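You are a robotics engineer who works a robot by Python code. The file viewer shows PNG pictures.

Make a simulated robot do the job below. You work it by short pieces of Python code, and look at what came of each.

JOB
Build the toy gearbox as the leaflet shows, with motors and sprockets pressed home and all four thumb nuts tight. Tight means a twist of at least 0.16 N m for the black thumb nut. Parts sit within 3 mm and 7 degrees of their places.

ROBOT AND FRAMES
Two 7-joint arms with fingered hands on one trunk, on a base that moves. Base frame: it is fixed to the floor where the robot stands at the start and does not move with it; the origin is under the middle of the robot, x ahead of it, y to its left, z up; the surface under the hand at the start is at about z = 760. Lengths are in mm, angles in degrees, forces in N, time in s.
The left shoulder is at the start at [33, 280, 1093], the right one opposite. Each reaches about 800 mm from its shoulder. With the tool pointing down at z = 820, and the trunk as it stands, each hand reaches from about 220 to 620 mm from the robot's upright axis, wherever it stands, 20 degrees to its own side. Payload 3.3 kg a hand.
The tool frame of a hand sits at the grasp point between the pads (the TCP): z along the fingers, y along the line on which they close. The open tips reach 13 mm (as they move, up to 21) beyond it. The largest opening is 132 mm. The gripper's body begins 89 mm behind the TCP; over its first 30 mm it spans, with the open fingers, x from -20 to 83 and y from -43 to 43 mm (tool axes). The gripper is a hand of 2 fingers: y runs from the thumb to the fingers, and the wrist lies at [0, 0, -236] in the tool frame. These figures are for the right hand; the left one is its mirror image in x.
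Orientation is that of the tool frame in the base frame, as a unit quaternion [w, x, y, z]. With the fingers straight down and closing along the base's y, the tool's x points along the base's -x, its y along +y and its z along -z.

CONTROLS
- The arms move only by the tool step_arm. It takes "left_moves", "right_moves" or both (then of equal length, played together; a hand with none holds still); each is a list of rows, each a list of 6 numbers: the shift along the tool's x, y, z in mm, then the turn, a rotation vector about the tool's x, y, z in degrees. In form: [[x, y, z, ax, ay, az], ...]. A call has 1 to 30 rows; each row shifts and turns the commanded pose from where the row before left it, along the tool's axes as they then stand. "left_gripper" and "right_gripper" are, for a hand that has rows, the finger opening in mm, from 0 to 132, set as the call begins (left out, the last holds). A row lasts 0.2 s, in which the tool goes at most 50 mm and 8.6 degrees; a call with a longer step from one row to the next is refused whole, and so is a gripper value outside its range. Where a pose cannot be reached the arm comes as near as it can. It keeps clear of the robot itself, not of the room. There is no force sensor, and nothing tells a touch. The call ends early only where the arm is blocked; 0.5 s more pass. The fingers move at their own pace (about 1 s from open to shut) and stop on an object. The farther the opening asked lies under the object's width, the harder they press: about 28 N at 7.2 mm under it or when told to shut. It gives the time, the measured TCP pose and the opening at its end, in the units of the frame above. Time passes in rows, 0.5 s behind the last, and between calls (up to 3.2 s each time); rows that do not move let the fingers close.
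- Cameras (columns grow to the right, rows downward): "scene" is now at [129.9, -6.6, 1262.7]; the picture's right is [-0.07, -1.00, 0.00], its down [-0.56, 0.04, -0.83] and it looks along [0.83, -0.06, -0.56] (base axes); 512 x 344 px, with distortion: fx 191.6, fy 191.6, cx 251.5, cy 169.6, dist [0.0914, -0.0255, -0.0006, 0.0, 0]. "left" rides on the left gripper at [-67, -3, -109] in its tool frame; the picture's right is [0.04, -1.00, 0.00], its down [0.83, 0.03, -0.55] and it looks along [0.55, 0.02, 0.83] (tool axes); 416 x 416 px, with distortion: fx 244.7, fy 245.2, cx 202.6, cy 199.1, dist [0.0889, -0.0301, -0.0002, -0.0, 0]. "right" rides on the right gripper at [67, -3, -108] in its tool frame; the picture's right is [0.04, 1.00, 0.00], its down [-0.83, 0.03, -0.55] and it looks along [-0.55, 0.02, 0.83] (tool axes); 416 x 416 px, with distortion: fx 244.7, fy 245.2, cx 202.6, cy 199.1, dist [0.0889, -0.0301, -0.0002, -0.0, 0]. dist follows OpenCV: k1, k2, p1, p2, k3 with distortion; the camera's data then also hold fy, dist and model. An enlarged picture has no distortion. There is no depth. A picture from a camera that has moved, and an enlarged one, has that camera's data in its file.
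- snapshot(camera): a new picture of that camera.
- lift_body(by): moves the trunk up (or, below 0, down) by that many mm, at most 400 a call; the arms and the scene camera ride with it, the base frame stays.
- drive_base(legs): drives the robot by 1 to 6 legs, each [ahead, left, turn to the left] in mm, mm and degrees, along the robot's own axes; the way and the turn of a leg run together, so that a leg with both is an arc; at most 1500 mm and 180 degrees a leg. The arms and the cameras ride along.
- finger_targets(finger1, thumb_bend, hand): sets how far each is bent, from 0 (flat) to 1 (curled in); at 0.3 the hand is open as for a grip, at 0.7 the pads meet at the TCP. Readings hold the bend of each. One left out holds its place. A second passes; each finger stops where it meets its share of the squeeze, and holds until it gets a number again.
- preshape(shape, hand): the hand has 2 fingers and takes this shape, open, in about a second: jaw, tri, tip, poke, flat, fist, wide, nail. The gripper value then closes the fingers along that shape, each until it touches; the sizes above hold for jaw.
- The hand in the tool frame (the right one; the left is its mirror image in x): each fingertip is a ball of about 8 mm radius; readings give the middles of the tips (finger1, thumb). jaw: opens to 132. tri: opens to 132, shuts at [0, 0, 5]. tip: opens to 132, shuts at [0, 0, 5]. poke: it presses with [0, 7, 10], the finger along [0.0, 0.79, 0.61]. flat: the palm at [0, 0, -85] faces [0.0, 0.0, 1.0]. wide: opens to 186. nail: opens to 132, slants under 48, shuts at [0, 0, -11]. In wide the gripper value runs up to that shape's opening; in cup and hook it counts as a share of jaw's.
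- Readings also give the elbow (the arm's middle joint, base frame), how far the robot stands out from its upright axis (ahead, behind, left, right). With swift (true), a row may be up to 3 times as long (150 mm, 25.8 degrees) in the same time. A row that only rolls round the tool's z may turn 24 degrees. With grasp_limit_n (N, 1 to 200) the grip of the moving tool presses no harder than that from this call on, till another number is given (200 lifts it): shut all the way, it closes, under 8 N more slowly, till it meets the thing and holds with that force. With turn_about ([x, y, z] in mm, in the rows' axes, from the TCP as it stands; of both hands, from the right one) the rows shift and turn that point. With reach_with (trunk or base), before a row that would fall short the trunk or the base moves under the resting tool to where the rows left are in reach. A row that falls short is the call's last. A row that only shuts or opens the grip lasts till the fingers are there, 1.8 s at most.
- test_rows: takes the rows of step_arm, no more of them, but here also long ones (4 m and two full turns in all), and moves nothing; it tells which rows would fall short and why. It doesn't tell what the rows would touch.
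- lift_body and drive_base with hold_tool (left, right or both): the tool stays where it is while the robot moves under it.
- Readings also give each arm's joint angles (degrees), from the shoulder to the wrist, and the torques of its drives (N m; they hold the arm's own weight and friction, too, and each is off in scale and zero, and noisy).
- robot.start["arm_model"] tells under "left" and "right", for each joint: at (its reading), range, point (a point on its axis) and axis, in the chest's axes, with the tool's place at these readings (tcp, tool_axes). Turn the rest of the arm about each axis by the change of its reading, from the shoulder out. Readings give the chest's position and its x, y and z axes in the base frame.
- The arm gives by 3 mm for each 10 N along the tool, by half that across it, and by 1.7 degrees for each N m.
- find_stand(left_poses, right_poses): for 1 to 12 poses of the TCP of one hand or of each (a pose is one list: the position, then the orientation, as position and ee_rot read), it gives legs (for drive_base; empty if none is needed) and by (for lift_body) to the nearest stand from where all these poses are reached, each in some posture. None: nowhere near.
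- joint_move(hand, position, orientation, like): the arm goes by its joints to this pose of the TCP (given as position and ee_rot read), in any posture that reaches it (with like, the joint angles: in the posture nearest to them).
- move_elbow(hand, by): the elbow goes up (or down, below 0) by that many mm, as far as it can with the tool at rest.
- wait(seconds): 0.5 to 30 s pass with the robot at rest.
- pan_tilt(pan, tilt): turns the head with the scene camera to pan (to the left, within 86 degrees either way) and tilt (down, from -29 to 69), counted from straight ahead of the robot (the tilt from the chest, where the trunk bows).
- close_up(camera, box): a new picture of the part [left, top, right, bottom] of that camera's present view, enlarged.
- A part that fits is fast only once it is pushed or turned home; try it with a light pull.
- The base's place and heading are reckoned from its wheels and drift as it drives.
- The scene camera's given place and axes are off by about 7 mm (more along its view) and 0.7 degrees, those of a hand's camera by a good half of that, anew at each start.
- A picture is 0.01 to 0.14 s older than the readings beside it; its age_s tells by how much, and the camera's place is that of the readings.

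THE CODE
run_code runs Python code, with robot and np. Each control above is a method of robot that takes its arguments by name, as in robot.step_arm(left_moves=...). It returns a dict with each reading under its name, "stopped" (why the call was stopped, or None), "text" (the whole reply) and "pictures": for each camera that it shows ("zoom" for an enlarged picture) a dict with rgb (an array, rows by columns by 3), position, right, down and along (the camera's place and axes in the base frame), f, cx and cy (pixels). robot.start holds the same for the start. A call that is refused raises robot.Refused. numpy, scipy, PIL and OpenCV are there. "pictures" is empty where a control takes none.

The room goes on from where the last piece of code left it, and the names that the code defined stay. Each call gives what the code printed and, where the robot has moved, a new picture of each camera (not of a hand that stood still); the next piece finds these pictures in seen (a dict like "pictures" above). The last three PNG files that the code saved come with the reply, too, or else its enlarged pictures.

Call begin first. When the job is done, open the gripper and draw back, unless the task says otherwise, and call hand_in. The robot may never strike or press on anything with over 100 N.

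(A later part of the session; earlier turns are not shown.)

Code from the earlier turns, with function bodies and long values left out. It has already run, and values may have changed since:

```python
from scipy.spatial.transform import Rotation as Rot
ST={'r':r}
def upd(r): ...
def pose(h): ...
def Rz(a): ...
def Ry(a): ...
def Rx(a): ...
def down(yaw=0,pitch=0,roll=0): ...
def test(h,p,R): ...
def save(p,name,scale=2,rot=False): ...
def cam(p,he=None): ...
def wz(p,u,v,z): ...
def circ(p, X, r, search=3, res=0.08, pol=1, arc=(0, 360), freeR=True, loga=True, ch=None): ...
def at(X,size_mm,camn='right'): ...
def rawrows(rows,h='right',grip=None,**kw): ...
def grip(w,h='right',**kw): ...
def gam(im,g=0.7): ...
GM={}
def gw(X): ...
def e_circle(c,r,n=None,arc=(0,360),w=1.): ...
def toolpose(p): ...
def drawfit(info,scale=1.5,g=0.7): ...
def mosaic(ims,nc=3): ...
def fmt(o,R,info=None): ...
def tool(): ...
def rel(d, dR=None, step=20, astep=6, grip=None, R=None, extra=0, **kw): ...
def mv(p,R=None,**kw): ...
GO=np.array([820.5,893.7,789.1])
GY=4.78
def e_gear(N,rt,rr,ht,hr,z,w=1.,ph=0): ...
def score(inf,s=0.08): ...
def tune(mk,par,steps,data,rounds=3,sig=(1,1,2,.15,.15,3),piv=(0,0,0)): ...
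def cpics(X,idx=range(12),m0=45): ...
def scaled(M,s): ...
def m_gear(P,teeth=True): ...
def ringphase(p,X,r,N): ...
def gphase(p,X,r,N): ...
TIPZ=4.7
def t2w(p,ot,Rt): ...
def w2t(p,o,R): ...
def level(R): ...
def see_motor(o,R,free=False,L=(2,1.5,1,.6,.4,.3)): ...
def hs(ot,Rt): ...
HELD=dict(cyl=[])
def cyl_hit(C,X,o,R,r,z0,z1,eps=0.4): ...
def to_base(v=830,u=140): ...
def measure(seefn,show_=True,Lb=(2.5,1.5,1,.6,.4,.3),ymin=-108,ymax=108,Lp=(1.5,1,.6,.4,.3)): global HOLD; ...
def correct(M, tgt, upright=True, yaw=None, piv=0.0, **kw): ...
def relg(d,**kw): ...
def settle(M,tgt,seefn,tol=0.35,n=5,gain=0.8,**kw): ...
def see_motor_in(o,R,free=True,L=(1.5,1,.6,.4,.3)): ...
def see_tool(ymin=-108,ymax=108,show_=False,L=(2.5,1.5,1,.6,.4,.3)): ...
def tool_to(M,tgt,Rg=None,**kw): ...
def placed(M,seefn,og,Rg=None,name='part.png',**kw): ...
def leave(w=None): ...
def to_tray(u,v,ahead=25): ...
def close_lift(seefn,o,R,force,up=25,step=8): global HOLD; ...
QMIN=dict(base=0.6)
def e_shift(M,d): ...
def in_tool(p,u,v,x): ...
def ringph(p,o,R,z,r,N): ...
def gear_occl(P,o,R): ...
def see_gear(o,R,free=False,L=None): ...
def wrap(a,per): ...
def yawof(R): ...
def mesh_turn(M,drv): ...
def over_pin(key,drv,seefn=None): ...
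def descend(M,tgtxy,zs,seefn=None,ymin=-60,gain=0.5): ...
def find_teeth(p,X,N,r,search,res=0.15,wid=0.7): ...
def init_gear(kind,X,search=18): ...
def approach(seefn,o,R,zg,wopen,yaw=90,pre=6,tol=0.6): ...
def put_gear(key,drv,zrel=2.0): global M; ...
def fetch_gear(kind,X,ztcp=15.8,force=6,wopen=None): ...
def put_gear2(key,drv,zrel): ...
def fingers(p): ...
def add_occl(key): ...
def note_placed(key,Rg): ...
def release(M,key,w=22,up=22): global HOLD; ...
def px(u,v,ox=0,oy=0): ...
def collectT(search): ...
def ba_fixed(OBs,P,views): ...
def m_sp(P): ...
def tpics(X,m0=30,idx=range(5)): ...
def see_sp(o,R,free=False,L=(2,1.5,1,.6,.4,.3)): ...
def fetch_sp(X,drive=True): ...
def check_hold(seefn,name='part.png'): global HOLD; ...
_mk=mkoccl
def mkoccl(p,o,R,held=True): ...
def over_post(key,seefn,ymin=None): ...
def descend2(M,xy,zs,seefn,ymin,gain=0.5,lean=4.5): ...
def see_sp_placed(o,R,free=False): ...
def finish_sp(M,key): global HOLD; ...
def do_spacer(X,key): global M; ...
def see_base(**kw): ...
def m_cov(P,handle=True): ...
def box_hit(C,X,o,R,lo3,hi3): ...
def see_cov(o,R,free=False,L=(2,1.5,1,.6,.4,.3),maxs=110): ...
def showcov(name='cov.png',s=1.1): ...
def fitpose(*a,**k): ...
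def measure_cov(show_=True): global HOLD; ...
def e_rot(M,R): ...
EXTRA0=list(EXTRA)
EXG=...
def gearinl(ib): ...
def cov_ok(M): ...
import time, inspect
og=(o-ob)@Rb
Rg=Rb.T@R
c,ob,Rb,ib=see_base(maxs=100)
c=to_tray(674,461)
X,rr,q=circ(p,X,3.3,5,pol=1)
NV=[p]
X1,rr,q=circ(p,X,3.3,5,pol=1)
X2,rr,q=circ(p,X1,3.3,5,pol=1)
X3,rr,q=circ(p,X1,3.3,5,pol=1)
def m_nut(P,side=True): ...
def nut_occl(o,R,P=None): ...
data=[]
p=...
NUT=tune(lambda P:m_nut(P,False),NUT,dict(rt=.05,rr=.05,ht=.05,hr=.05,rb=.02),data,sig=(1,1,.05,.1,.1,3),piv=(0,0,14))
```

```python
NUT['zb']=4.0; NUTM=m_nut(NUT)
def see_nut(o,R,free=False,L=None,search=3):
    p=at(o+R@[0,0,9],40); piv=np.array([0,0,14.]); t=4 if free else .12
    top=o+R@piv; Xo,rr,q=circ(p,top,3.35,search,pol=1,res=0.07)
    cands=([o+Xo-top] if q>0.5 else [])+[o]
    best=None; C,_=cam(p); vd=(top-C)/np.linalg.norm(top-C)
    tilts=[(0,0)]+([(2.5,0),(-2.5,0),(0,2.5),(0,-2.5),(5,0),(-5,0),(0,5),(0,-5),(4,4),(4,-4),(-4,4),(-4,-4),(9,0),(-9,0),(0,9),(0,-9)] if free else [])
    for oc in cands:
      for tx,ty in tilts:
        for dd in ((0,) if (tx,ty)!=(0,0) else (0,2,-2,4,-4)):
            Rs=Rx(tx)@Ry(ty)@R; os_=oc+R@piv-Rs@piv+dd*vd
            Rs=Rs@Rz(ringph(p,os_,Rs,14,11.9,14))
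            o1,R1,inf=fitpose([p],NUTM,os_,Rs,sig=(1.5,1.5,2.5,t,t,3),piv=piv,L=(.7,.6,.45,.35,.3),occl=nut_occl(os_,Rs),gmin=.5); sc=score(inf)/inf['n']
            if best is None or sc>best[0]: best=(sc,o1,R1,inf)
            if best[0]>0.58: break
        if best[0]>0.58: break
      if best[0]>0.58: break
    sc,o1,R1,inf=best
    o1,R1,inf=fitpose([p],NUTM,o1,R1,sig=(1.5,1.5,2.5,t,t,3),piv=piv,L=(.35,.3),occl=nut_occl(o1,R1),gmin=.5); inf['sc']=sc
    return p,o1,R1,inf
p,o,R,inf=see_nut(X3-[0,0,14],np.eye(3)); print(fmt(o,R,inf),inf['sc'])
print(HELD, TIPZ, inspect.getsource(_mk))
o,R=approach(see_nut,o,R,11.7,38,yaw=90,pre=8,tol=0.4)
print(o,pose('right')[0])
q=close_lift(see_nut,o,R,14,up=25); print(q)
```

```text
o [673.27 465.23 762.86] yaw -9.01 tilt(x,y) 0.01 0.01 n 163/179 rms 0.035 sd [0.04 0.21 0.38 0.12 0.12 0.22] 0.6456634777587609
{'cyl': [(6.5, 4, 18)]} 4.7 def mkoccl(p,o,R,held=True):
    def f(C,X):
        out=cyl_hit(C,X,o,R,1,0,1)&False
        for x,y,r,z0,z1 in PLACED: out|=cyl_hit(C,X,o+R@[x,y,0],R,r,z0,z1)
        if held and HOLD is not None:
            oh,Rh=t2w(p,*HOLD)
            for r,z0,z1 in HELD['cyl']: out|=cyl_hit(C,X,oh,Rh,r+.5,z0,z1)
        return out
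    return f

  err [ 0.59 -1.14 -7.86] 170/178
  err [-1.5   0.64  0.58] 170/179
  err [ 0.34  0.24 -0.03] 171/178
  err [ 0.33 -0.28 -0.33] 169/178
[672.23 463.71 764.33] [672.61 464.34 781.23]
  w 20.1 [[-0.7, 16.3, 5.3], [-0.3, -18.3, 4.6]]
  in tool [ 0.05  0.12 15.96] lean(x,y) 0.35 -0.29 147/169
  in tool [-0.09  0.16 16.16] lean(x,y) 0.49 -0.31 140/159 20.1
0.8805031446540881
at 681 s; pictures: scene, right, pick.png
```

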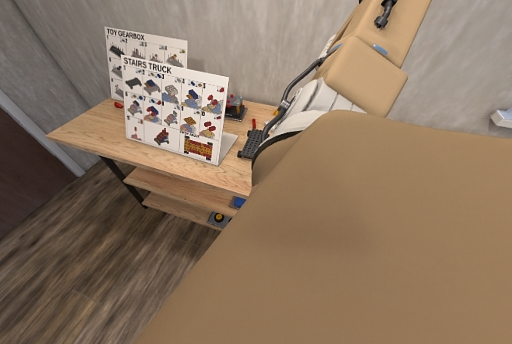

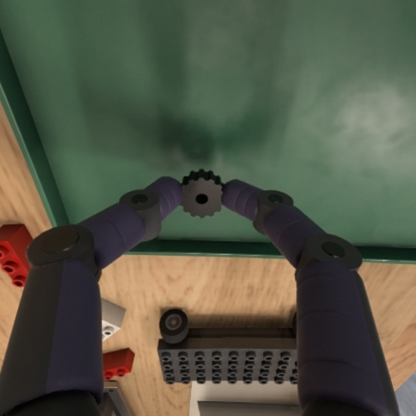

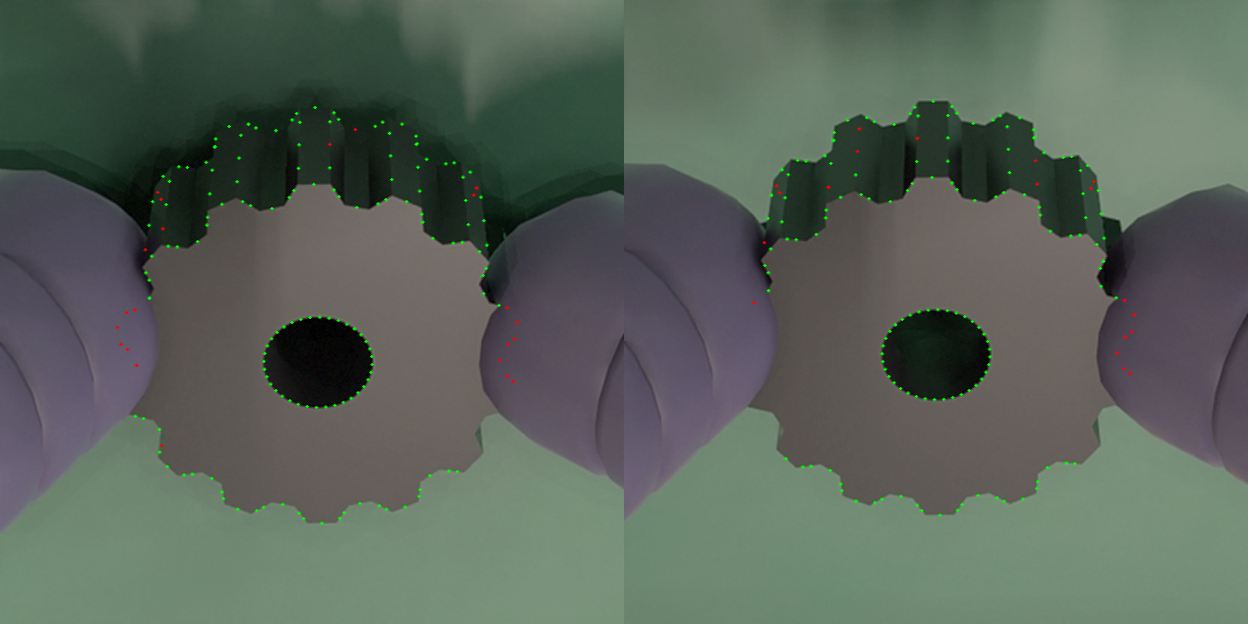

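```python
HELD['cyl']=[(12.5,4,14),(7,0,4)]
rel([0,0,40],step=15)
to_base(780)
M=over_post('pN0',see_nut)
```

```text
rob (array([137.89, 783.38]), np.float64(89.74304061880459))
o [820.67 897.12 788.92] yaw 5.02 tilt(x,y) 0.05 0.02 n 641/1038 rms 0.078 sd [0.05 0.06 0.12 0.03 0.04 0.02]
anchor shift [ 0.17  3.42 -0.18] 0.24
(array([137.25, 782.82]), np.float64(89.502709097777))
right p [815.64 790.96 899.91] yaw,pitch,roll [89.77  0.45  0.19] w 20.1 j [24.3, 136.4, -87.4, 101.7, -28.1, 32.3, -13.9] elb [ 642.  734. 1332.] t 686.1
part [-25.44 -83.63  68.36] lean [-0.   -0.27] yaw -9.8 | tcp [-25.37 -83.69  84.54] | hold [-0.07  0.11 16.18] | fit 737/1083 141/158 db [-1.18 -0.21  0.49] w 20.1
part [-25.12 -83.53  60.11] lean [-0.01  0.23] yaw -9.8 | tcp [-25.05 -83.46  76.33] | hold [-0.08  0.12 16.22] | fit 736/1095 144/157 db [ 1.27 -0.59 -0.54] w 20.1
part [-24.09 -83.92  55.62] lean [-0.04  0.31] yaw -9.8 | tcp [-24.04 -83.8   71.78] | hold [-0.04  0.12 16.17] | fit 760/1145 145/158 db [0.79 0.06 0.74] w 20.1
part [-24.97 -84.57  53.74] lean [0.01 0.21] yaw -9.8 | tcp [-24.9  -84.5   69.96] | hold [-0.08  0.13 16.22] | fit 760/1111 145/158 db [-0.67 -0.3   0.06] w 20.1
part [-25.81 -84.26  53.12] lean [-0.05  0.27] yaw -9.8 | tcp [-25.76 -84.16  69.3 ] | hold [-0.05  0.12 16.18] | fit 756/1148 144/158 db [ 0.24 -0.1   0.64] w 20.1
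part [-25.79 -84.21  53.12] lean [-0.06  0.25] yaw -9.8 | tcp [-25.73 -84.16  69.37] | hold [-0.1   0.12 16.24] | fit 751/1147 144/157 db [ 0.29 -0.13  0.52] w 20.1
part [-24.3  -84.36  53.61] lean [0.01 0.27] yaw -9.8 | tcp [-24.24 -84.25  69.78] | hold [-0.04  0.12 16.17] | fit 723/1143 143/158 db [-0.28  0.05  0.44] w 20.1
part [-25.31 -84.03  52.84] lean [-0.05  0.25] yaw -9.8 | tcp [-25.26 -83.96  69.07] | hold [-0.09  0.12 16.23] | fit 744/1122 144/157 db [-0.62  0.26  0.43] w 20.1
at 691 s; pictures: scene, right, left, part.png
```

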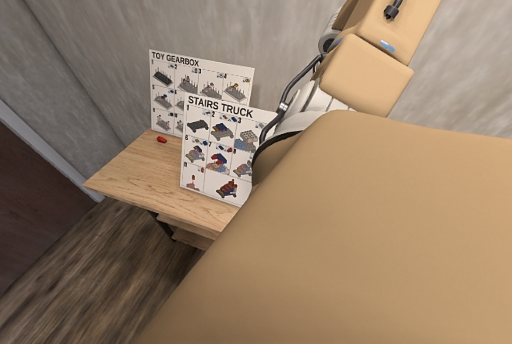

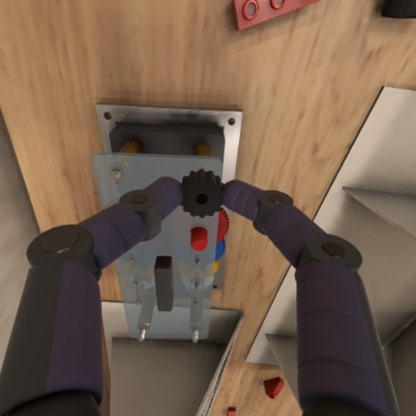

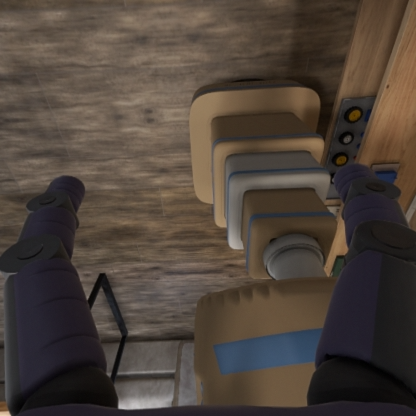

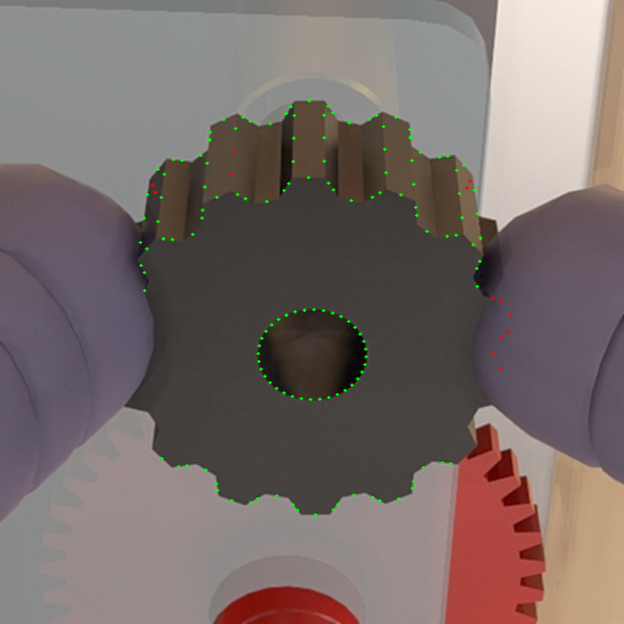

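```python
def tq(n=1):
    T=[ST['r']['right_joint torques']]
    for i in range(n-1): T.append(upd(robot.wait(seconds=0.5))['right_joint torques'])
    return np.round(np.mean(T,0),3)
YM=-110
print(tq(3))
for i in range(5):
    z0=M['og'][2]; e=np.array([-25,-84])-M['og'][:2]
    relg([.5*e[0],.5*e[1],-1.5],step=2); M=measure(see_nut,ymin=YM); print('   tq',tq(2))
    if z0-M['og'][2]<0.4 and i>0: break
```

```text
[-1.85 10.3   2.52 -0.69 -0.06 -0.23  0.13]
part [-24.27 -83.06  51.1 ] lean [-0.04  0.27] yaw -9.9 | tcp [-24.22 -82.96  67.28] | hold [-0.05  0.12 16.18] | fit 720/1163 145/158 db [1.12 1.17 0.62] w 20.1
   tq [-2.07 10.59  2.65 -1.21 -0.08 -0.16  0.13]
part [-24.61 -83.24  49.93] lean [-0.1   0.24] yaw -9.9 | tcp [-24.56 -83.19  66.18] | hold [-0.1   0.12 16.25] | fit 750/1132 145/157 db [-0.67  0.87  0.34] w 20.1
   tq [-1.77 10.14  2.12 -0.59  0.01 -0.2   0.12]
part [-24.47 -83.82  49.3 ] lean [-0.03  0.26] yaw -9.8 | tcp [-24.41 -83.72  65.48] | hold [-0.05  0.12 16.18] | fit 774/1208 146/158 db [ 0.6  -0.91  0.85] w 20.1
   tq [-1.7   9.81  2.54 -0.89 -0.04 -0.16  0.12]
part [-24.7  -83.41  47.53] lean [-0.08 -1.33] yaw -9.8 | tcp [-24.5  -83.76  63.73] | hold [-0.48  0.27 16.2 ] | fit 789/1186 148/160 db [ 0.41 -0.55 -0.05] w 19.9
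   tq [-1.91 10.57  2.56 -1.59 -0.1  -0.42  0.12]
part [-25.11 -83.44  46.29] lean [ 0.   -0.02] yaw -9.7 | tcp [-24.62 -83.67  62.39] | hold [-0.37  0.56 16.09] | fit 774/1180 148/162 db [ 0.76  1.75 -0.3 ] w 19.8
   tq [-2.13 10.2   2.17 -1.52 -0.3  -0.65  0.15]
at 697 s; pictures: scene, right, part.png
```

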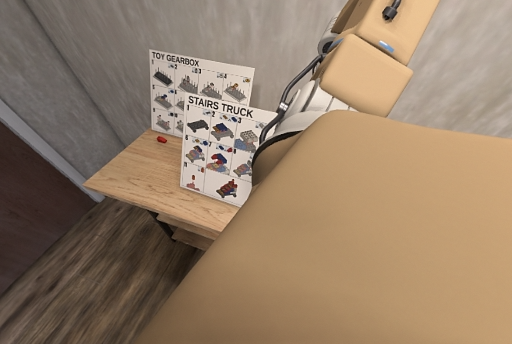

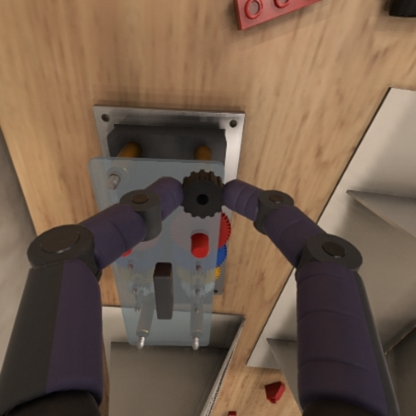

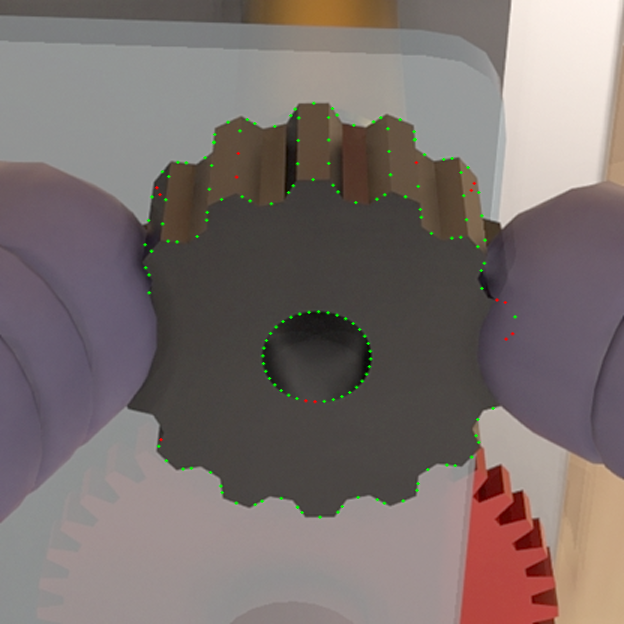

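```python
for i in range(2):
    z0=M['og'][2]; e=np.array([-25,-83.8])-M['tg'][:2]
    relg([.7*e[0],.7*e[1],-1.0],step=2); M=measure(see_nut,ymin=YM); print('   tq',tq(3))
    if z0-M['og'][2]<0.3: break
```

```text
part [-25.1  -83.47  46.29] lean [-0.08  0.02] yaw -9.7 | tcp [-24.61 -83.73  61.96] | hold [-0.4   0.58 15.66] | fit 782/1189 147/165 db [ 0.69  1.73 -0.29] w 19.9
   tq [-2.35  9.82  1.48 -1.45 -0.36 -0.54  0.15]
at 698 s; pictures: scene, part.png
```

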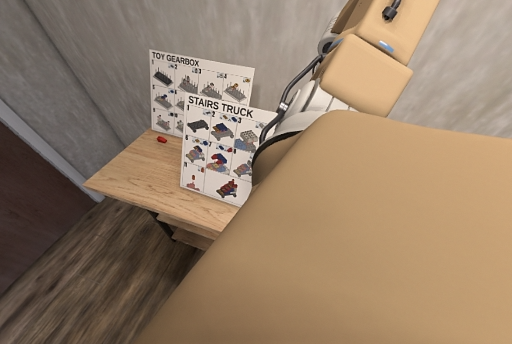

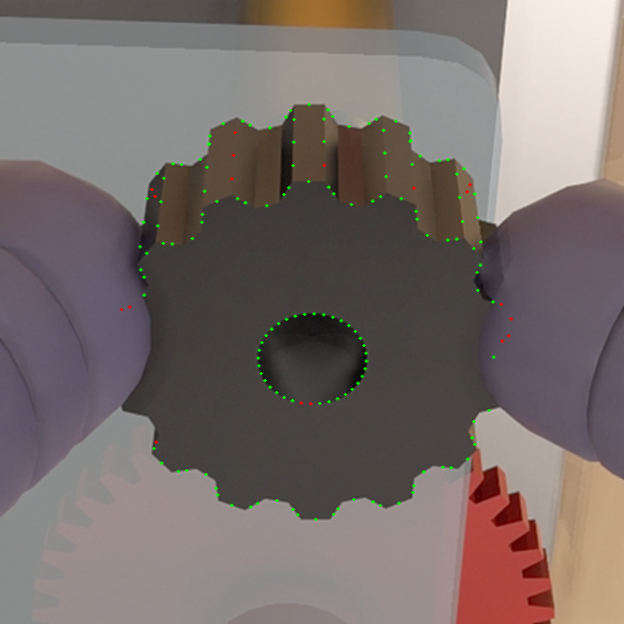

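```python
def roll(a,rate=8,dz=0.,grip=None,**kw):
    # a>0: clockwise seen from above
    n=max(1,int(np.ceil(abs(a)/rate))); return rawrows([[0,0,dz/n,0,0,a/n]]*n,'right',grip,**kw)
for i in range(3):
    r=roll(25,dz=0.07); print(r['stopped'],r['right_joint angles'][6],tq(2)); M=measure(see_nut,ymin=YM)
```

```text
None 8.4 [-2.85  8.79  1.33 -0.45 -0.74 -0.13  0.14]
part [-24.92 -83.45  46.16] lean [-0.03 -0.02] yaw -34.0 | tcp [-24.75 -84.04  61.87] | hold [-0.58  0.49 15.7 ] | fit 675/980 146/163 db [-0.18  0.64 -0.76] w 19.8
None 31.7 [-3.45  8.62  2.27 -0.87 -0.48 -0.4   0.18]
part [-24.76 -83.52  46.  ] lean [-0.06 -0.05] yaw -59.0 | tcp [-24.51 -84.09  61.42] | hold [-0.24  0.66 15.42] | fit 601/908 148/165 db [-0.21  1.25  0.53] w 19.9
None 54.8 [-3.23  9.24  2.42 -1.23 -0.49 -0.54  0.18]
part [-24.69 -83.71  46.17] lean [-0.1   0.02] yaw -83.9 | tcp [-24.51 -84.34  61.75] | hold [-0.05  0.71 15.57] | fit 761/1075 146/164 db [-0.64 -0.17  0.08] w 19.9
at 703 s; pictures: scene, right, part.png
```

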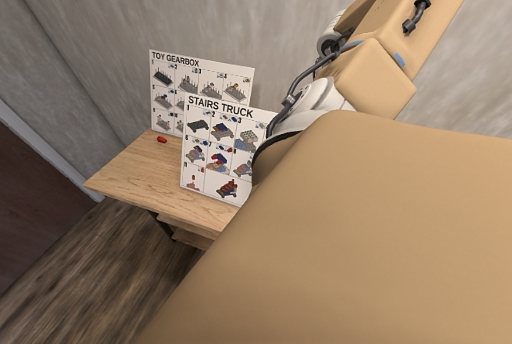

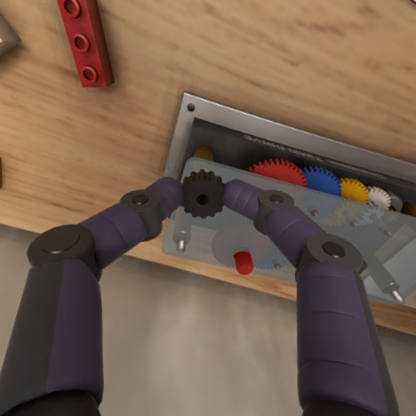

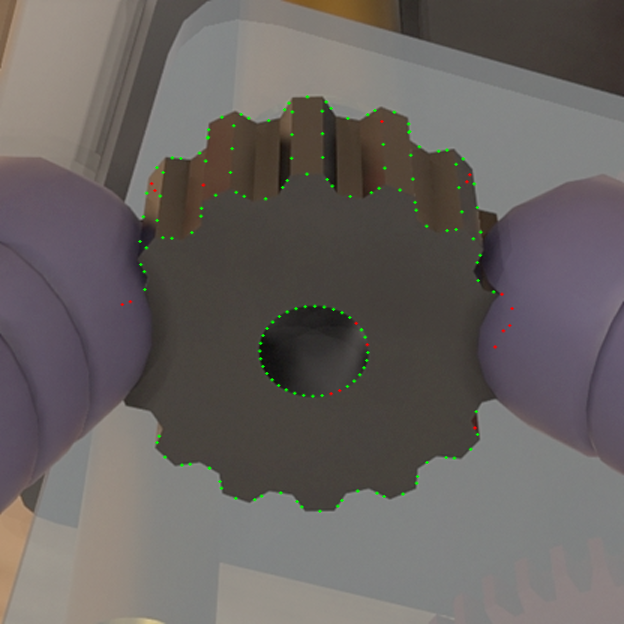

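```python
def nut_z(M,key):
    C=(cam(M['p'])[0]-M['ob'])@M['Rb']; T_=M['og']+M['Rg']@[0,0,14]; d=T_-C; t=((GM[key][:2]-C[:2])@d[:2])/(d[:2]@d[:2]); X=C+t*d
    return X[2]-14, X[:2]-GM[key][:2]
def nut_state(key,z,show_=False):
    c,ob,Rb,ib=see_base(ymin=YM)
    p,o,R,ip=see_nut(ob+Rb@[GM[key][0],GM[key][1]+0,z-.6],Rb,False)
    assert ip['inl']>.55*ip['n'],('nut fit',ip['inl'],ip['n'])
    tp,tR=toolpose(c)
    M=dict(og=(o-ob)@Rb,Rg=Rb.T@R,tg=(tp-ob)@Rb,tRg=Rb.T@tR,tR=tR,Rb=Rb,ob=ob,c=c,p=p,ip=ip,ib=ib)
    M['z'],M['lat']=nut_z(M,key); M['hy']=yawof(M['tRg']@np.diag([1,-1,-1.])); M['ny']=yawof(M['Rg'])
    if show_: save(drawfit(ip,1.5)[0],'part.png',1)
    print(f"nut z {M['z']:.2f} (raw {M['og'][2]:.2f}, lat {M['lat']}) ph {M['ny']%(360/14):.2f} | tcp {M['tg']-[GM[key][0],GM[key][1],M['z']]} hy {M['hy']:.1f} | {ip['inl']}/{ip['n']} base {ib['inl']}/{ib['n']} w {ST['r']['right_grip_width']}")
    return M
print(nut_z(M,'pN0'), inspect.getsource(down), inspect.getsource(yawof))
r=grip(31); HOLD=None; print(r['right_grip_width'],r['right_fingertips'])
M=nut_state('pN0',47)
print(test('right',tool()[0],down(180)))
r=roll(-75,15); print(r['right_joint angles']); M=nut_state('pN0',47)
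r=roll(-85,15); print(r['right_joint angles']); M=nut_state('pN0',47,True)
```

```text
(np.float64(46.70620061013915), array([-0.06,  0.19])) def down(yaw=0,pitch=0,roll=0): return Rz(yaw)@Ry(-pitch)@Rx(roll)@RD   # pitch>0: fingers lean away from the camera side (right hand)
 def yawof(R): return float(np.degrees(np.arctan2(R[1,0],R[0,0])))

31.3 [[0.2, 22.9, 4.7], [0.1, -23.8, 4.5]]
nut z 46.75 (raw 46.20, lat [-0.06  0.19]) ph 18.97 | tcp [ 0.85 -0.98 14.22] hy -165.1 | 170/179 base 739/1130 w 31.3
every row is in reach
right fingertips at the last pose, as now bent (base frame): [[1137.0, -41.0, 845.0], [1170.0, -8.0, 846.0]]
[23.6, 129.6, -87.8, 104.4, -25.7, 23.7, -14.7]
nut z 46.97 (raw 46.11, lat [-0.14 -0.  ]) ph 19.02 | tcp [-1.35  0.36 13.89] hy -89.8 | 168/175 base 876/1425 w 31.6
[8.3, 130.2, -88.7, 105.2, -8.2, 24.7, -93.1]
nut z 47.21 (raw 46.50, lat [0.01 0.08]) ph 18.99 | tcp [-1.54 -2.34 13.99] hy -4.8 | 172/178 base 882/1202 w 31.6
at 707 s; pictures: scene, right, part.png
```

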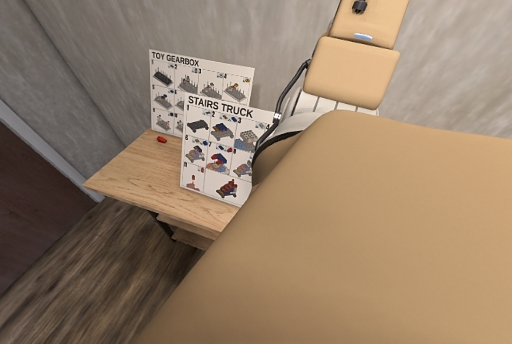

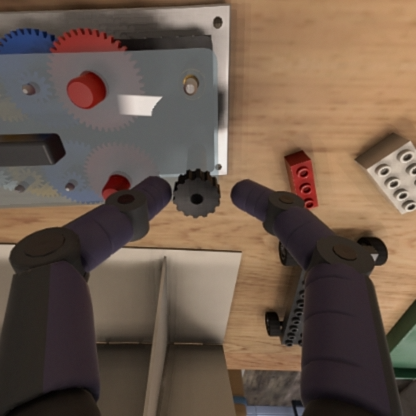

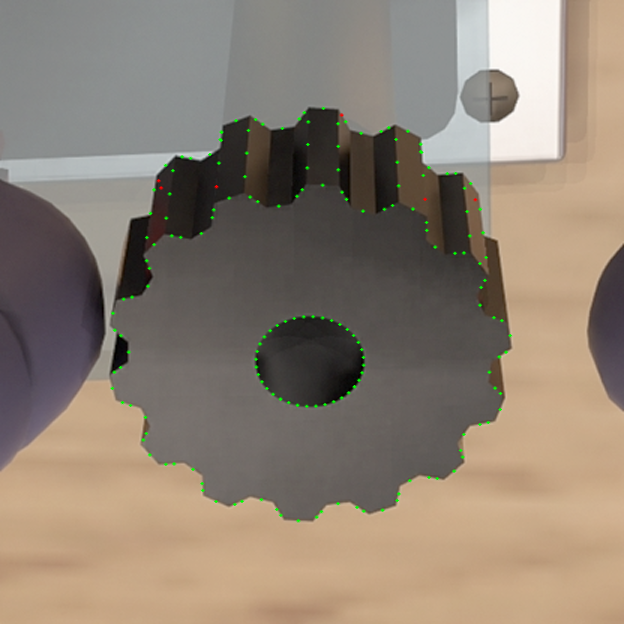

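```python
TA=[-1.2,0.6,0]
def roll(a,rate=8,dz=0.,grip=None,**kw):
    n=max(1,int(np.ceil(abs(a)/rate))); return rawrows([[0,0,dz/n,0,0,a/n]]*n,'right',grip,turn_about=TA,**kw)
def centre(M,key,z=None,h=15.7,tol=0.7,n=3):
    z=M['z'] if z is None else z
    for i in range(n):
        e=np.array([GM[key][0],GM[key][1],z+h])-M['tg']
        if np.linalg.norm(e[:2])<tol and abs(e[2])<.7: break
        a=np.cross(-M['tRg'][:,2],[0,0,1.]); dRg=Rot.from_rotvec(a).as_matrix() if np.linalg.norm(a)>.012 else np.eye(3)
        rel(M['Rb']@(e*(1 if i==0 else .8)),M['Rb']@dRg@M['Rb'].T,R=M['tR'],step=4); M=nut_state(key,z)
    return M
M=centre(M,'pN0',47.0)
r=grip(0,grasp_limit_n=14); print(tq(2)); M=nut_state('pN0',47)
r=roll(85,8,.25); print(tq(2)); M=nut_state('pN0',46.8)
r=roll(85,8,.25); print(tq(2)); M=nut_state('pN0',46.5,True)
```

```text
nut z 47.16 (raw 46.41, lat [0.   0.11]) ph 18.96 | tcp [-0.33  0.6  15.65] hy -5.0 | 169/175 base 994/1292 w 31.6
[-0.6  11.04  1.71 -1.15  0.17 -0.2   0.14]
nut z 47.20 (raw 46.47, lat [0.   0.11]) ph 18.98 | tcp [-0.35  0.32 15.25] hy -5.1 | 146/162 base 1039/1382 w 20.8
[-2.77 11.13  2.04 -1.69 -0.41 -0.41  0.17]
nut z 46.70 (raw 45.79, lat [-0.1 -0. ]) ph 12.57 | tcp [ 0.01  0.1  15.34] hy -89.7 | 152/170 base 829/1380 w 20.6
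[-2.75  9.06  4.   -1.03  0.07 -0.23  0.13]
nut z 46.27 (raw 45.84, lat [-0.02  0.17]) ph 4.76 | tcp [ 0.19  0.3  15.75] hy -174.9 | 147/171 base 766/1054 w 20.5
at 715 s; pictures: scene, right, part.png
```

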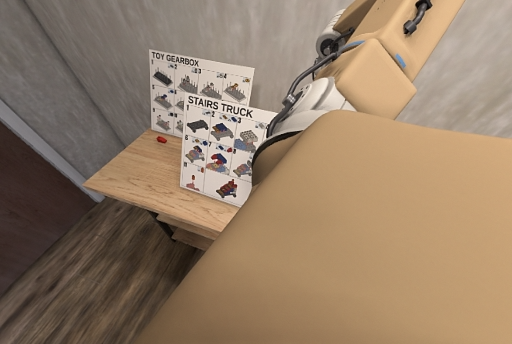

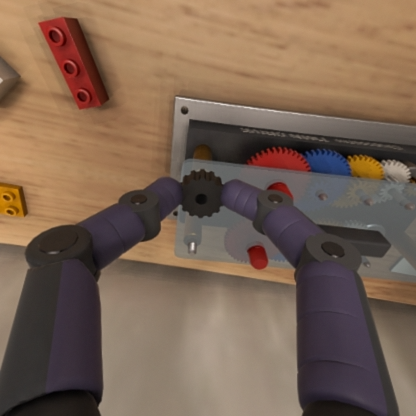

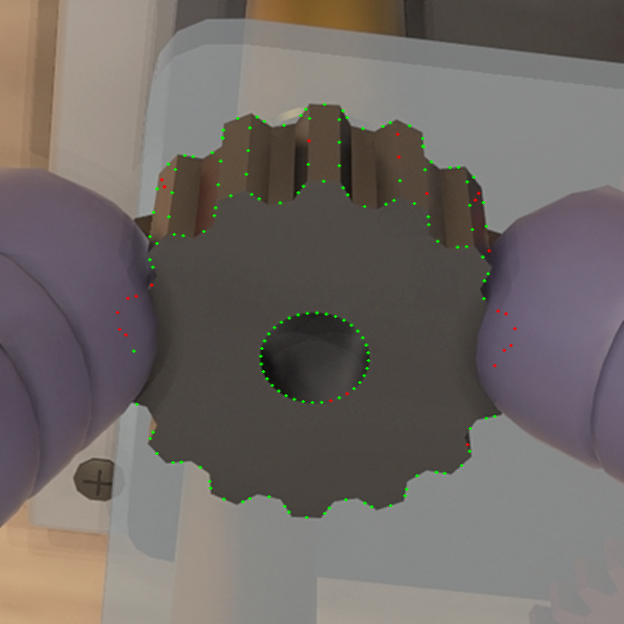

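```python
PER=360/14
def hyaw(M): return (M['hy']+180+90)%360-90     # hand yaw in base axes, 90 = camera on the -y side
def lag(M0,M1): return ((M1['ny']-M0['ny'])-(hyaw(M1)-hyaw(M0))+PER/2)%PER-PER/2
def rewind(M,key,y1,w=31,h=15.7,z=None):
    z=M['z'] if z is None else z
    grip(w); roll(hyaw(M)-y1,14); M=nut_state(key,z); return centre(M,key,z=z,h=h)
def rundown(M,key,y1,y0,zstop,nmax=6,w=31,force=14):
    for s in range(nmax):
        z=NZ['z']
        if z<=zstop+.05: break
        M=rewind(M,key,y1,w,z=z); grip(0,grasp_limit_n=force); M0=nut_state(key,z); 
        a=min(hyaw(M0)-y0,(z-zstop)*360+5)
        r=roll(a,8,a/360); T7=tq(2)[6]; M=nut_state(key,z-a/360); lg=lag(M0,M)
        NZ['turn']+=a-lg; NZ['z']=0.6*(z-(a-lg)/360)+0.4*(M0['z']+M['z']-(a-lg)/360)/2
        print(f"== stroke {a:.0f} lag {lg:.1f} t7 {T7:.2f} z {NZ['z']:.2f} total {NZ['turn']:.0f} {r['stopped']}")
        if abs(lg)>4 or T7>0.27 or r['stopped']: print('HALT'); break
    save(drawfit(M['ip'],1.5)[0],'part.png',1)
    return M
NZ=dict(z=46.5,turn=245.)
M=rundown(M,'pN0',175,5,44.0,nmax=6)
```

```text
nut z 46.71 (raw 46.03, lat [0.   0.08]) ph 4.73 | tcp [-1.02  0.98 15.49] hy -5.2 | 167/175 base 954/1273 w 31.6
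nut z 46.70 (raw 45.94, lat [0.01 0.11]) ph 4.70 | tcp [-0.27 -0.44 16.03] hy -5.2 | 166/175 base 976/1272 w 31.6
nut z 46.71 (raw 45.97, lat [0.01 0.12]) ph 4.72 | tcp [ 0.2  -0.49 15.68] hy -5.2 | 148/160 base 1006/1325 w 20.6
nut z 45.80 (raw 45.17, lat [-0.02  0.19]) ph 15.98 | tcp [-0.27 -0.01 16.23] hy -175.3 | 143/153 base 766/1064 w 19.4
== stroke 170 lag 1.4 t7 0.18 z 46.03 total 413 None
nut z 46.23 (raw 45.54, lat [0.  0.1]) ph 15.96 | tcp [-0.28 -0.78 16.75] hy -4.7 | 168/175 base 927/1190 w 30.1
nut z 46.25 (raw 45.55, lat [0.   0.14]) ph 15.95 | tcp [ 0.72  0.13 15.19] hy -4.7 | 168/175 base 318/525 w 30.1
nut z 46.27 (raw 45.54, lat [0.   0.09]) ph 15.92 | tcp [ 0.61  0.04 15.18] hy -4.7 | 169/175 base 330/525 w 30.1
nut z 46.23 (raw 45.42, lat [0.01 0.15]) ph 15.97 | tcp [ 0.07 -0.14 14.82] hy -4.8 | 146/157 base 1021/1339 w 22.0
nut z 45.31 (raw 44.87, lat [-0.02  0.18]) ph 1.44 | tcp [-0.06  0.08 15.31] hy -175.3 | 145/161 base 775/1059 w 21.2
== stroke 170 lag 1.7 t7 0.12 z 45.55 total 582 None
nut z 45.78 (raw 45.08, lat [0.   0.11]) ph 1.39 | tcp [-0.16  0.61 14.98] hy -4.7 | 169/179 base 973/1290 w 30.7
nut z 45.78 (raw 45.03, lat [0.01 0.11]) ph 1.39 | tcp [-0.14 -0.16 15.3 ] hy -5.0 | 156/164 base 974/1295 w 21.1
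nut z 44.96 (raw 44.48, lat [-0.02  0.15]) ph 13.33 | tcp [-0.48  0.06 15.58] hy -174.6 | 137/158 base 481/669 w 20.4
== stroke 170 lag 1.5 t7 0.17 z 45.11 total 750 None
nut z 45.31 (raw 44.68, lat [0.   0.09]) ph 13.30 | tcp [ 0.17  0.47 16.62] hy -4.9 | 164/175 base 940/1218 w 30.8
nut z 45.26 (raw 44.65, lat [0.   0.05]) ph 13.32 | tcp [-0.34  0.56 15.52] hy -5.2 | 163/175 base 449/681 w 30.8
nut z 45.25 (raw 44.59, lat [0.   0.09]) ph 13.34 | tcp [-0.29  0.34 15.12] hy -5.2 | 153/167 base 469/695 w 20.5
nut z 44.36 (raw 43.94, lat [-0.02  0.17]) ph 24.46 | tcp [ 0.32 -0.73 15.39] hy -175.3 | 144/160 base 759/1044 w 20.0
== stroke 170 lag 1.3 t7 0.17 z 44.61 total 919 None
nut z 44.78 (raw 44.16, lat [0.   0.05]) ph 24.47 | tcp [-0.53  0.44 15.22] hy -4.5 | 169/179 base 423/653 w 29.4
nut z 44.81 (raw 44.05, lat [0.   0.11]) ph 24.46 | tcp [-0.37  0.08 14.62] hy -4.8 | 155/170 base 1020/1335 w 21.7
nut z 43.88 (raw 43.36, lat [-0.03  0.24]) ph 9.59 | tcp [ 0.04  0.06 15.06] hy -175.1 | 151/169 base 772/1037 w 21.0
== stroke 170 lag 1.2 t7 0.18 z 44.13 total 1088 None
nut z 44.29 (raw 43.69, lat [0.   0.05]) ph 9.59 | tcp [-0.64  0.24 16.53] hy -4.8 | 166/176 base 516/757 w 30.9
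nut z 44.35 (raw 43.70, lat [0.01 0.1 ]) ph 9.57 | tcp [ 0.1  -0.28 15.28] hy -5.1 | 165/176 base 915/1215 w 30.9
nut z 44.32 (raw 43.61, lat [0.01 0.1 ]) ph 9.60 | tcp [ 0.07 -0.64 14.99] hy -5.1 | 152/165 base 949/1253 w 20.4
nut z 44.04 (raw 43.28, lat [0.04 0.03]) ph 11.70 | tcp [ 0.15 -0.53 14.75] hy -55.9 | 141/161 base 890/1210 w 20.3
== stroke 51 lag 1.5 t7 0.15 z 44.04 total 1138 None
at 778 s; pictures: scene, right, part.png
```

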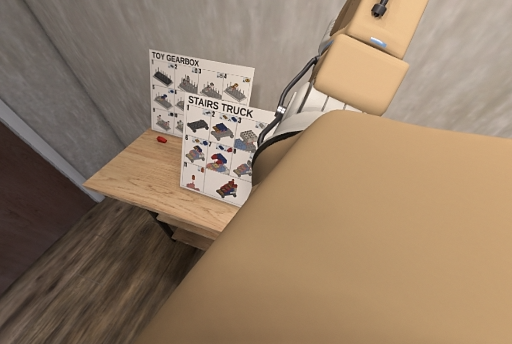

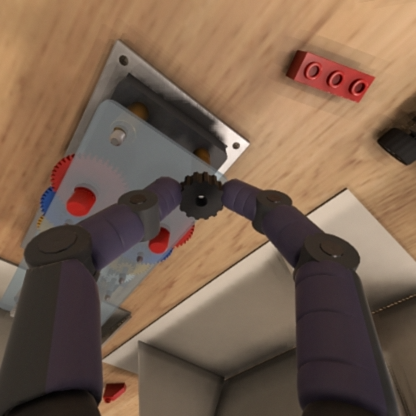

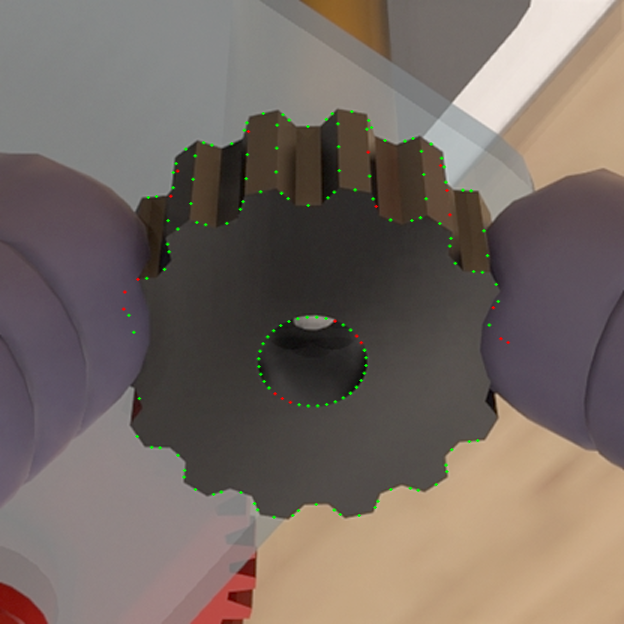

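```python
def creep(M,key,y1,y0,t0=0.155,step=10,nmax=3,w=31,force=14,gripped=True):
    for s in range(nmax):
        z=NZ['z']
        if not gripped:
            M=rewind(M,key,y1,w,z=z,h=15.9); grip(0,grasp_limit_n=force); M=nut_state(key,z)
        gripped=False; M0=M; y=hyaw(M0); a=0; log=[]; hit=False
        while y-a-step>=y0-2:
            r=roll(step,5,step/360); a+=step; t=r['right_joint torques'][6]
            if t>t0+.05: t=tq(3)[6]
            log.append(round(float(t),2))
            if t>t0+.065: hit=True; break
        M=nut_state(key,z-a/360); lg=lag(M0,M); NZ['turn']+=a-lg; NZ['z']=z-(a-lg)/360
        print(f"== crept {a:.0f} lag {lg:.1f} z {NZ['z']:.2f} total {NZ['turn']:.0f}",log)
        if hit or abs(lg)>4: break
    save(drawfit(M['ip'],1.5)[0],'part.png',1)
    return M
M=creep(M,'pN0',175,5,nmax=3)
```

```text
nut z 43.47 (raw 43.00, lat [-0.02  0.14]) ph 20.51 | tcp [ 0.05 -0.25 15.05] hy -175.9 | 144/163 base 525/693 w 20.4
== crept 120 lag 0.3 z 43.71 total 1257 [0.18, 0.18, 0.14, 0.2, 0.19, 0.2, 0.21, 0.19, 0.15, 0.18, 0.17, 0.17]
nut z 43.86 (raw 43.16, lat [0.   0.07]) ph 20.50 | tcp [-0.   -0.53 15.27] hy -4.9 | 171/178 base 950/1276 w 30.5
nut z 43.84 (raw 43.07, lat [0.01 0.11]) ph 20.48 | tcp [ 0.77 -0.43 14.98] hy -5.1 | 151/167 base 996/1292 w 18.4
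nut z 43.15 (raw 42.43, lat [-0.  0.]) ph 7.51 | tcp [-0.73  0.29 15.56] hy -175.1 | 149/166 base 732/1063 w 17.4
== crept 170 lag 2.8 z 43.24 total 1425 [0.13, 0.16, 0.14, 0.12, 0.19, 0.2, 0.19, 0.2, 0.19, 0.18, 0.19, 0.17, 0.17, 0.19, 0.19, 0.17, 0.22]
nut z 43.47 (raw 42.76, lat [-0.   -0.02]) ph 7.43 | tcp [-0.21  0.54 16.41] hy -5.0 | 163/175 base 772/1250 w 29.0
nut z 43.39 (raw 42.72, lat [-0.   -0.02]) ph 7.47 | tcp [-0.07  0.14 15.71] hy -5.2 | 163/175 base 720/1171 w 29.0
nut z 43.33 (raw 42.66, lat [-0.   -0.06]) ph 7.50 | tcp [ 0.04  0.16 15.12] hy -5.3 | 151/171 base 426/702 w 18.9
nut z 42.98 (raw 42.19, lat [-0.17 -0.13]) ph 18.54 | tcp [ 0.34 -0.58 14.96] hy -54.9 | 145/163 base 663/1139 w 18.9
== crept 50 lag 9.3 z 43.13 total 1465 [0.2, 0.2, 0.2, 0.17, 0.28]
at 827 s; pictures: scene, part.png
```

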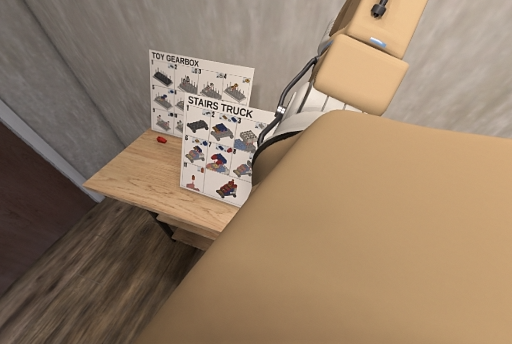

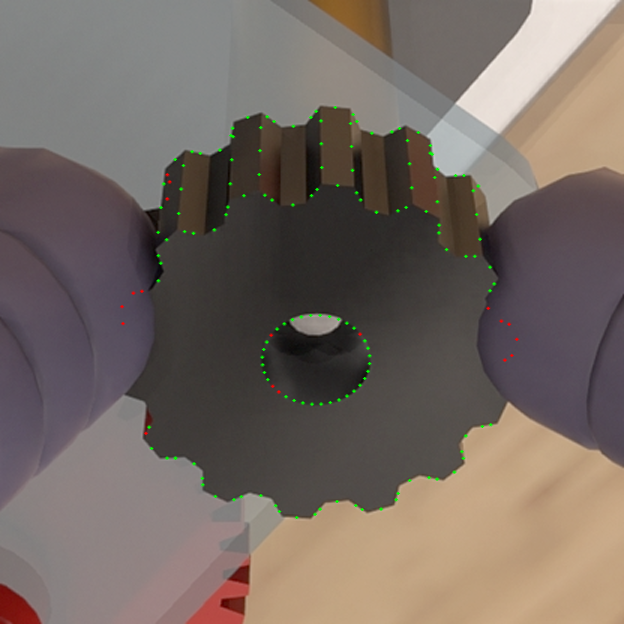

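```python
print(tq(4)[6])
grip(0,grasp_limit_n=24); t=tq(4)[6]; M=nut_state('pN0',43.2); print('t7',t)
for i in range(8):
    roll(3,3); t=tq(4)[6]; M=nut_state('pN0',43.2); print('t7',t)
    if t>0.39: break
save(drawfit(M['ip'],1.5)[0],'part.png',1)
```

```text
0.23
nut z 43.00 (raw 42.23, lat [-0.19 -0.15]) ph 18.55 | tcp [ 0.65 -0.7  14.84] hy -54.9 | 145/163 base 644/1135 w 18.6
t7 0.222
nut z 43.14 (raw 42.43, lat [-0.22 -0.15]) ph 16.59 | tcp [ 0.64 -0.87 14.92] hy -57.6 | 144/163 base 383/691 w 18.6
t7 0.258
nut z 43.12 (raw 41.91, lat [-0.01 -0.  ]) ph 13.59 | tcp [ 0.68 -0.47 14.49] hy -60.8 | 146/163 base 621/1163 w 18.3
t7 0.27
nut z 42.94 (raw 42.09, lat [0.05 0.03]) ph 10.90 | tcp [ 0.9  -0.55 14.78] hy -63.6 | 146/162 base 618/1169 w 18.4
t7 0.245
nut z 42.92 (raw 42.28, lat [0.03 0.01]) ph 7.99 | tcp [ 0.94 -0.89 14.91] hy -66.9 | 147/162 base 641/1228 w 18.0
t7 0.29
nut z 42.84 (raw 42.18, lat [0.01 0.  ]) ph 5.36 | tcp [ 0.86 -1.03 14.89] hy -69.9 | 145/164 base 677/1272 w 18.4
t7 0.272
nut z 42.81 (raw 42.00, lat [0.03 0.01]) ph 3.35 | tcp [ 0.8  -1.1  14.98] hy -72.6 | 145/166 base 557/1108 w 18.4
t7 0.272
nut z 42.86 (raw 42.20, lat [0. 0.]) ph 0.48 | tcp [ 0.75 -1.3  14.94] hy -75.8 | 148/160 base 555/1052 w 18.5
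t7 0.283
nut z 42.87 (raw 42.17, lat [-0.01 -0.  ]) ph 23.99 | tcp [ 0.68 -1.45 15.14] hy -78.6 | 144/160 base 539/1074 w 18.6
t7 0.278
at 847 s; pictures: scene, right, part.png
```

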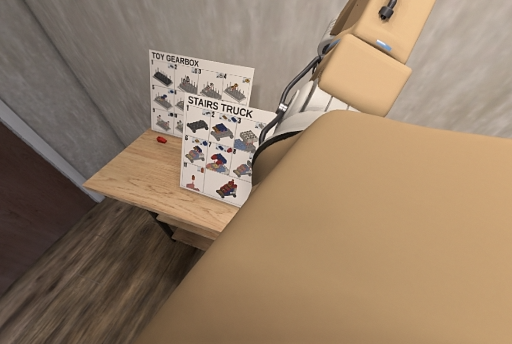

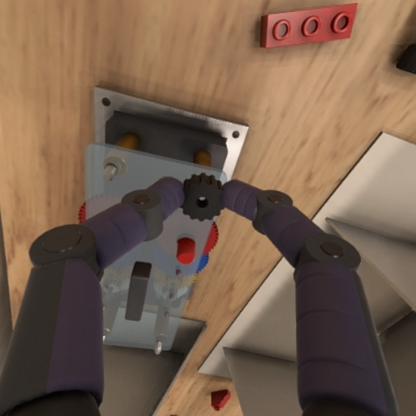

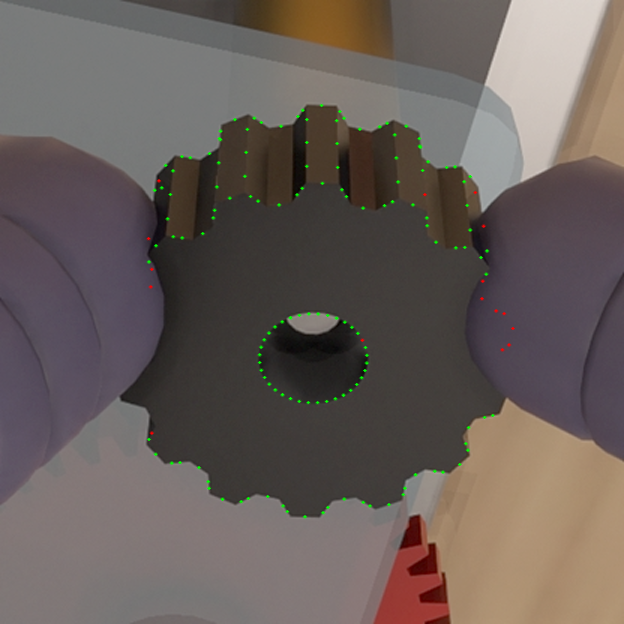

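```python
QMIN['base']=0.35
def nut_only(M):
    p,o,R,ip=see_nut(M['ob']+M['Rb']@M['og'],M['Rb']@M['Rg'],False); tp,tR=toolpose(p); return (yawof(R)-yawof(tR@np.diag([1,-1,-1.])))%PER,ip
print(nut_only(M)[0])
for i in range(10):
    r=roll(5,5); t1=r['right_joint torques'][6]; t=tq(5)[6]; rel_,ip=nut_only(M); print(i,'t7',t1,t,'nut in hand',round(rel_,1),ST['r']['right_grip_width'],ST['r']['right_joint torques'])
    if t>0.41: break
M=nut_state('pN0',43.0,True)
```

```text
25.442464915613485
0 t7 0.3 0.308 nut in hand 0.1 18.5 [-0.51, 9.94, 3.65, -0.88, 0.59, -0.03, 0.27]
1 t7 0.36 0.308 nut in hand 0.8 18.5 [-0.69, 9.95, 3.79, -0.81, 0.76, 0.08, 0.32]
2 t7 0.35 0.292 nut in hand 1.7 18.5 [-1.27, 10.23, 3.69, -1.13, 0.6, -0.06, 0.27]
3 t7 0.36 0.31 nut in hand 2.1 18.5 [-0.49, 10.24, 4.56, -1.31, 1.0, -0.24, 0.27]
4 t7 0.31 0.33 nut in hand 2.5 18.5 [-0.02, 10.06, 4.97, -1.09, 1.18, -0.24, 0.34]
5 t7 0.35 0.352 nut in hand 2.7 18.6 [-0.5, 9.93, 4.79, -0.64, 0.99, -0.11, 0.3]
6 t7 0.36 0.378 nut in hand 3.8 18.5 [-0.7, 10.46, 5.14, -1.29, 1.08, -0.1, 0.38]
7 t7 0.39 0.372 nut in hand 4.3 18.5 [-0.77, 11.36, 4.76, -2.69, 1.05, -0.77, 0.36]
8 t7 0.24 0.278 nut in hand 10.0 18.4 [0.15, 10.51, 6.47, -2.88, 1.87, -0.77, 0.31]
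9 t7 0.29 0.31 nut in hand 15.2 17.8 [0.02, 10.96, 6.06, -2.32, 1.76, -0.66, 0.3]
nut z 42.83 (raw 41.88, lat [-0.18  0.14]) ph 14.92 | tcp [-3.31 -3.63 14.75] hy -128.8 | 123/134 base 506/987 w 17.8
at 873 s; pictures: scene, right, part.png
```

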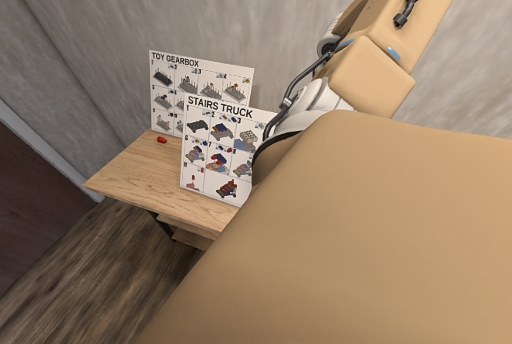

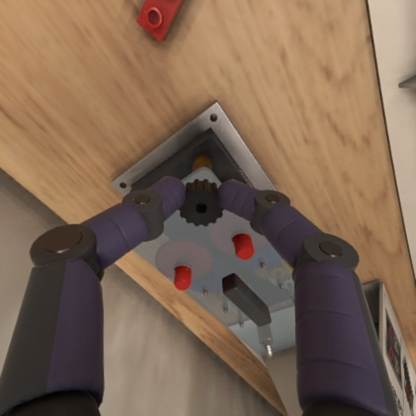

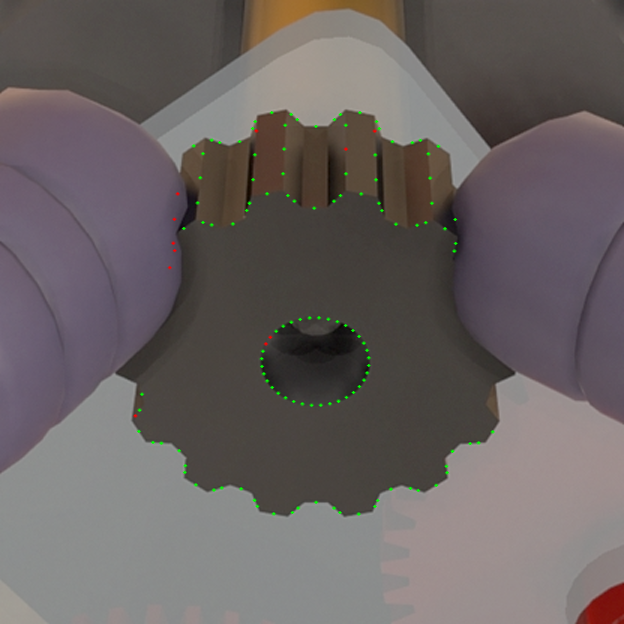

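```python
grip(36); print('zero',tq(6)); M=nut_state('pN0',43.0)
M=centre(M,'pN0',43.0,h=16.5); roll(hyaw(M)-90,10); print('zero',tq(6)); M=nut_state('pN0',43.0)
rel([0,0,30],step=10); mv(gw([0,-25,95]),down(90+GY))
EXTRA=EXTRA0+EXG
c,ob,Rb,ib=see_base(maxs=100)
p,o,R,ip=see_cov(ob+Rb@[0,0.2,39.4],Rb,True,L=(1,.7,.5,.4,.3))
og=(o-ob)@Rb; Rg=Rb.T@R
print(og,np.degrees(Rg[:2,2]),yawof(Rg),ip['inl'],ip['n'],ib['inl'],ib['n'],ob-GO)
showcov()
```

```text
zero [-2.38  9.72  3.03 -0.79 -0.04 -0.15  0.14]
nut z 42.90 (raw 42.21, lat [-0.12  0.1 ]) ph 15.23 | tcp [-0.77 -1.14 16.5 ] hy -129.2 | 159/176 base 572/1188 w 37.1
nut z 43.10 (raw 41.18, lat [-0.45  0.34]) ph 15.10 | tcp [ 0.22  0.79 15.01] hy -129.3 | 161/175 base 587/1224 w 37.1
nut z 43.15 (raw 41.31, lat [-0.46  0.35]) ph 15.11 | tcp [ 0.18  0.43 15.66] hy -129.3 | 163/176 base 563/1233 w 37.1
zero [-1.67 10.46  2.58 -0.78 -0.07 -0.16  0.14]
nut z 42.97 (raw 42.25, lat [0.01 0.  ]) ph 15.30 | tcp [ 0.08  0.42 16.75] hy -90.1 | 168/179 base 731/1464 w 37.1
Traceback (most recent call last):
  File "code126", line 5, in <module>
    c,ob,Rb,ib=see_base(maxs=100)
               ~~~~~~~~^^^^^^^^^^
  File "code94", line 4, in see_base
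    return _see_base(**kw)
  File "code59", line 19, in see_base
    assert q>=QMIN['base'],('poor base fit',q)
           ^^^^^^^^^^^^^^^
AssertionError: ('poor base fit', 0.19745222929936307)
at 884 s; pictures: scene, right, base.png
```

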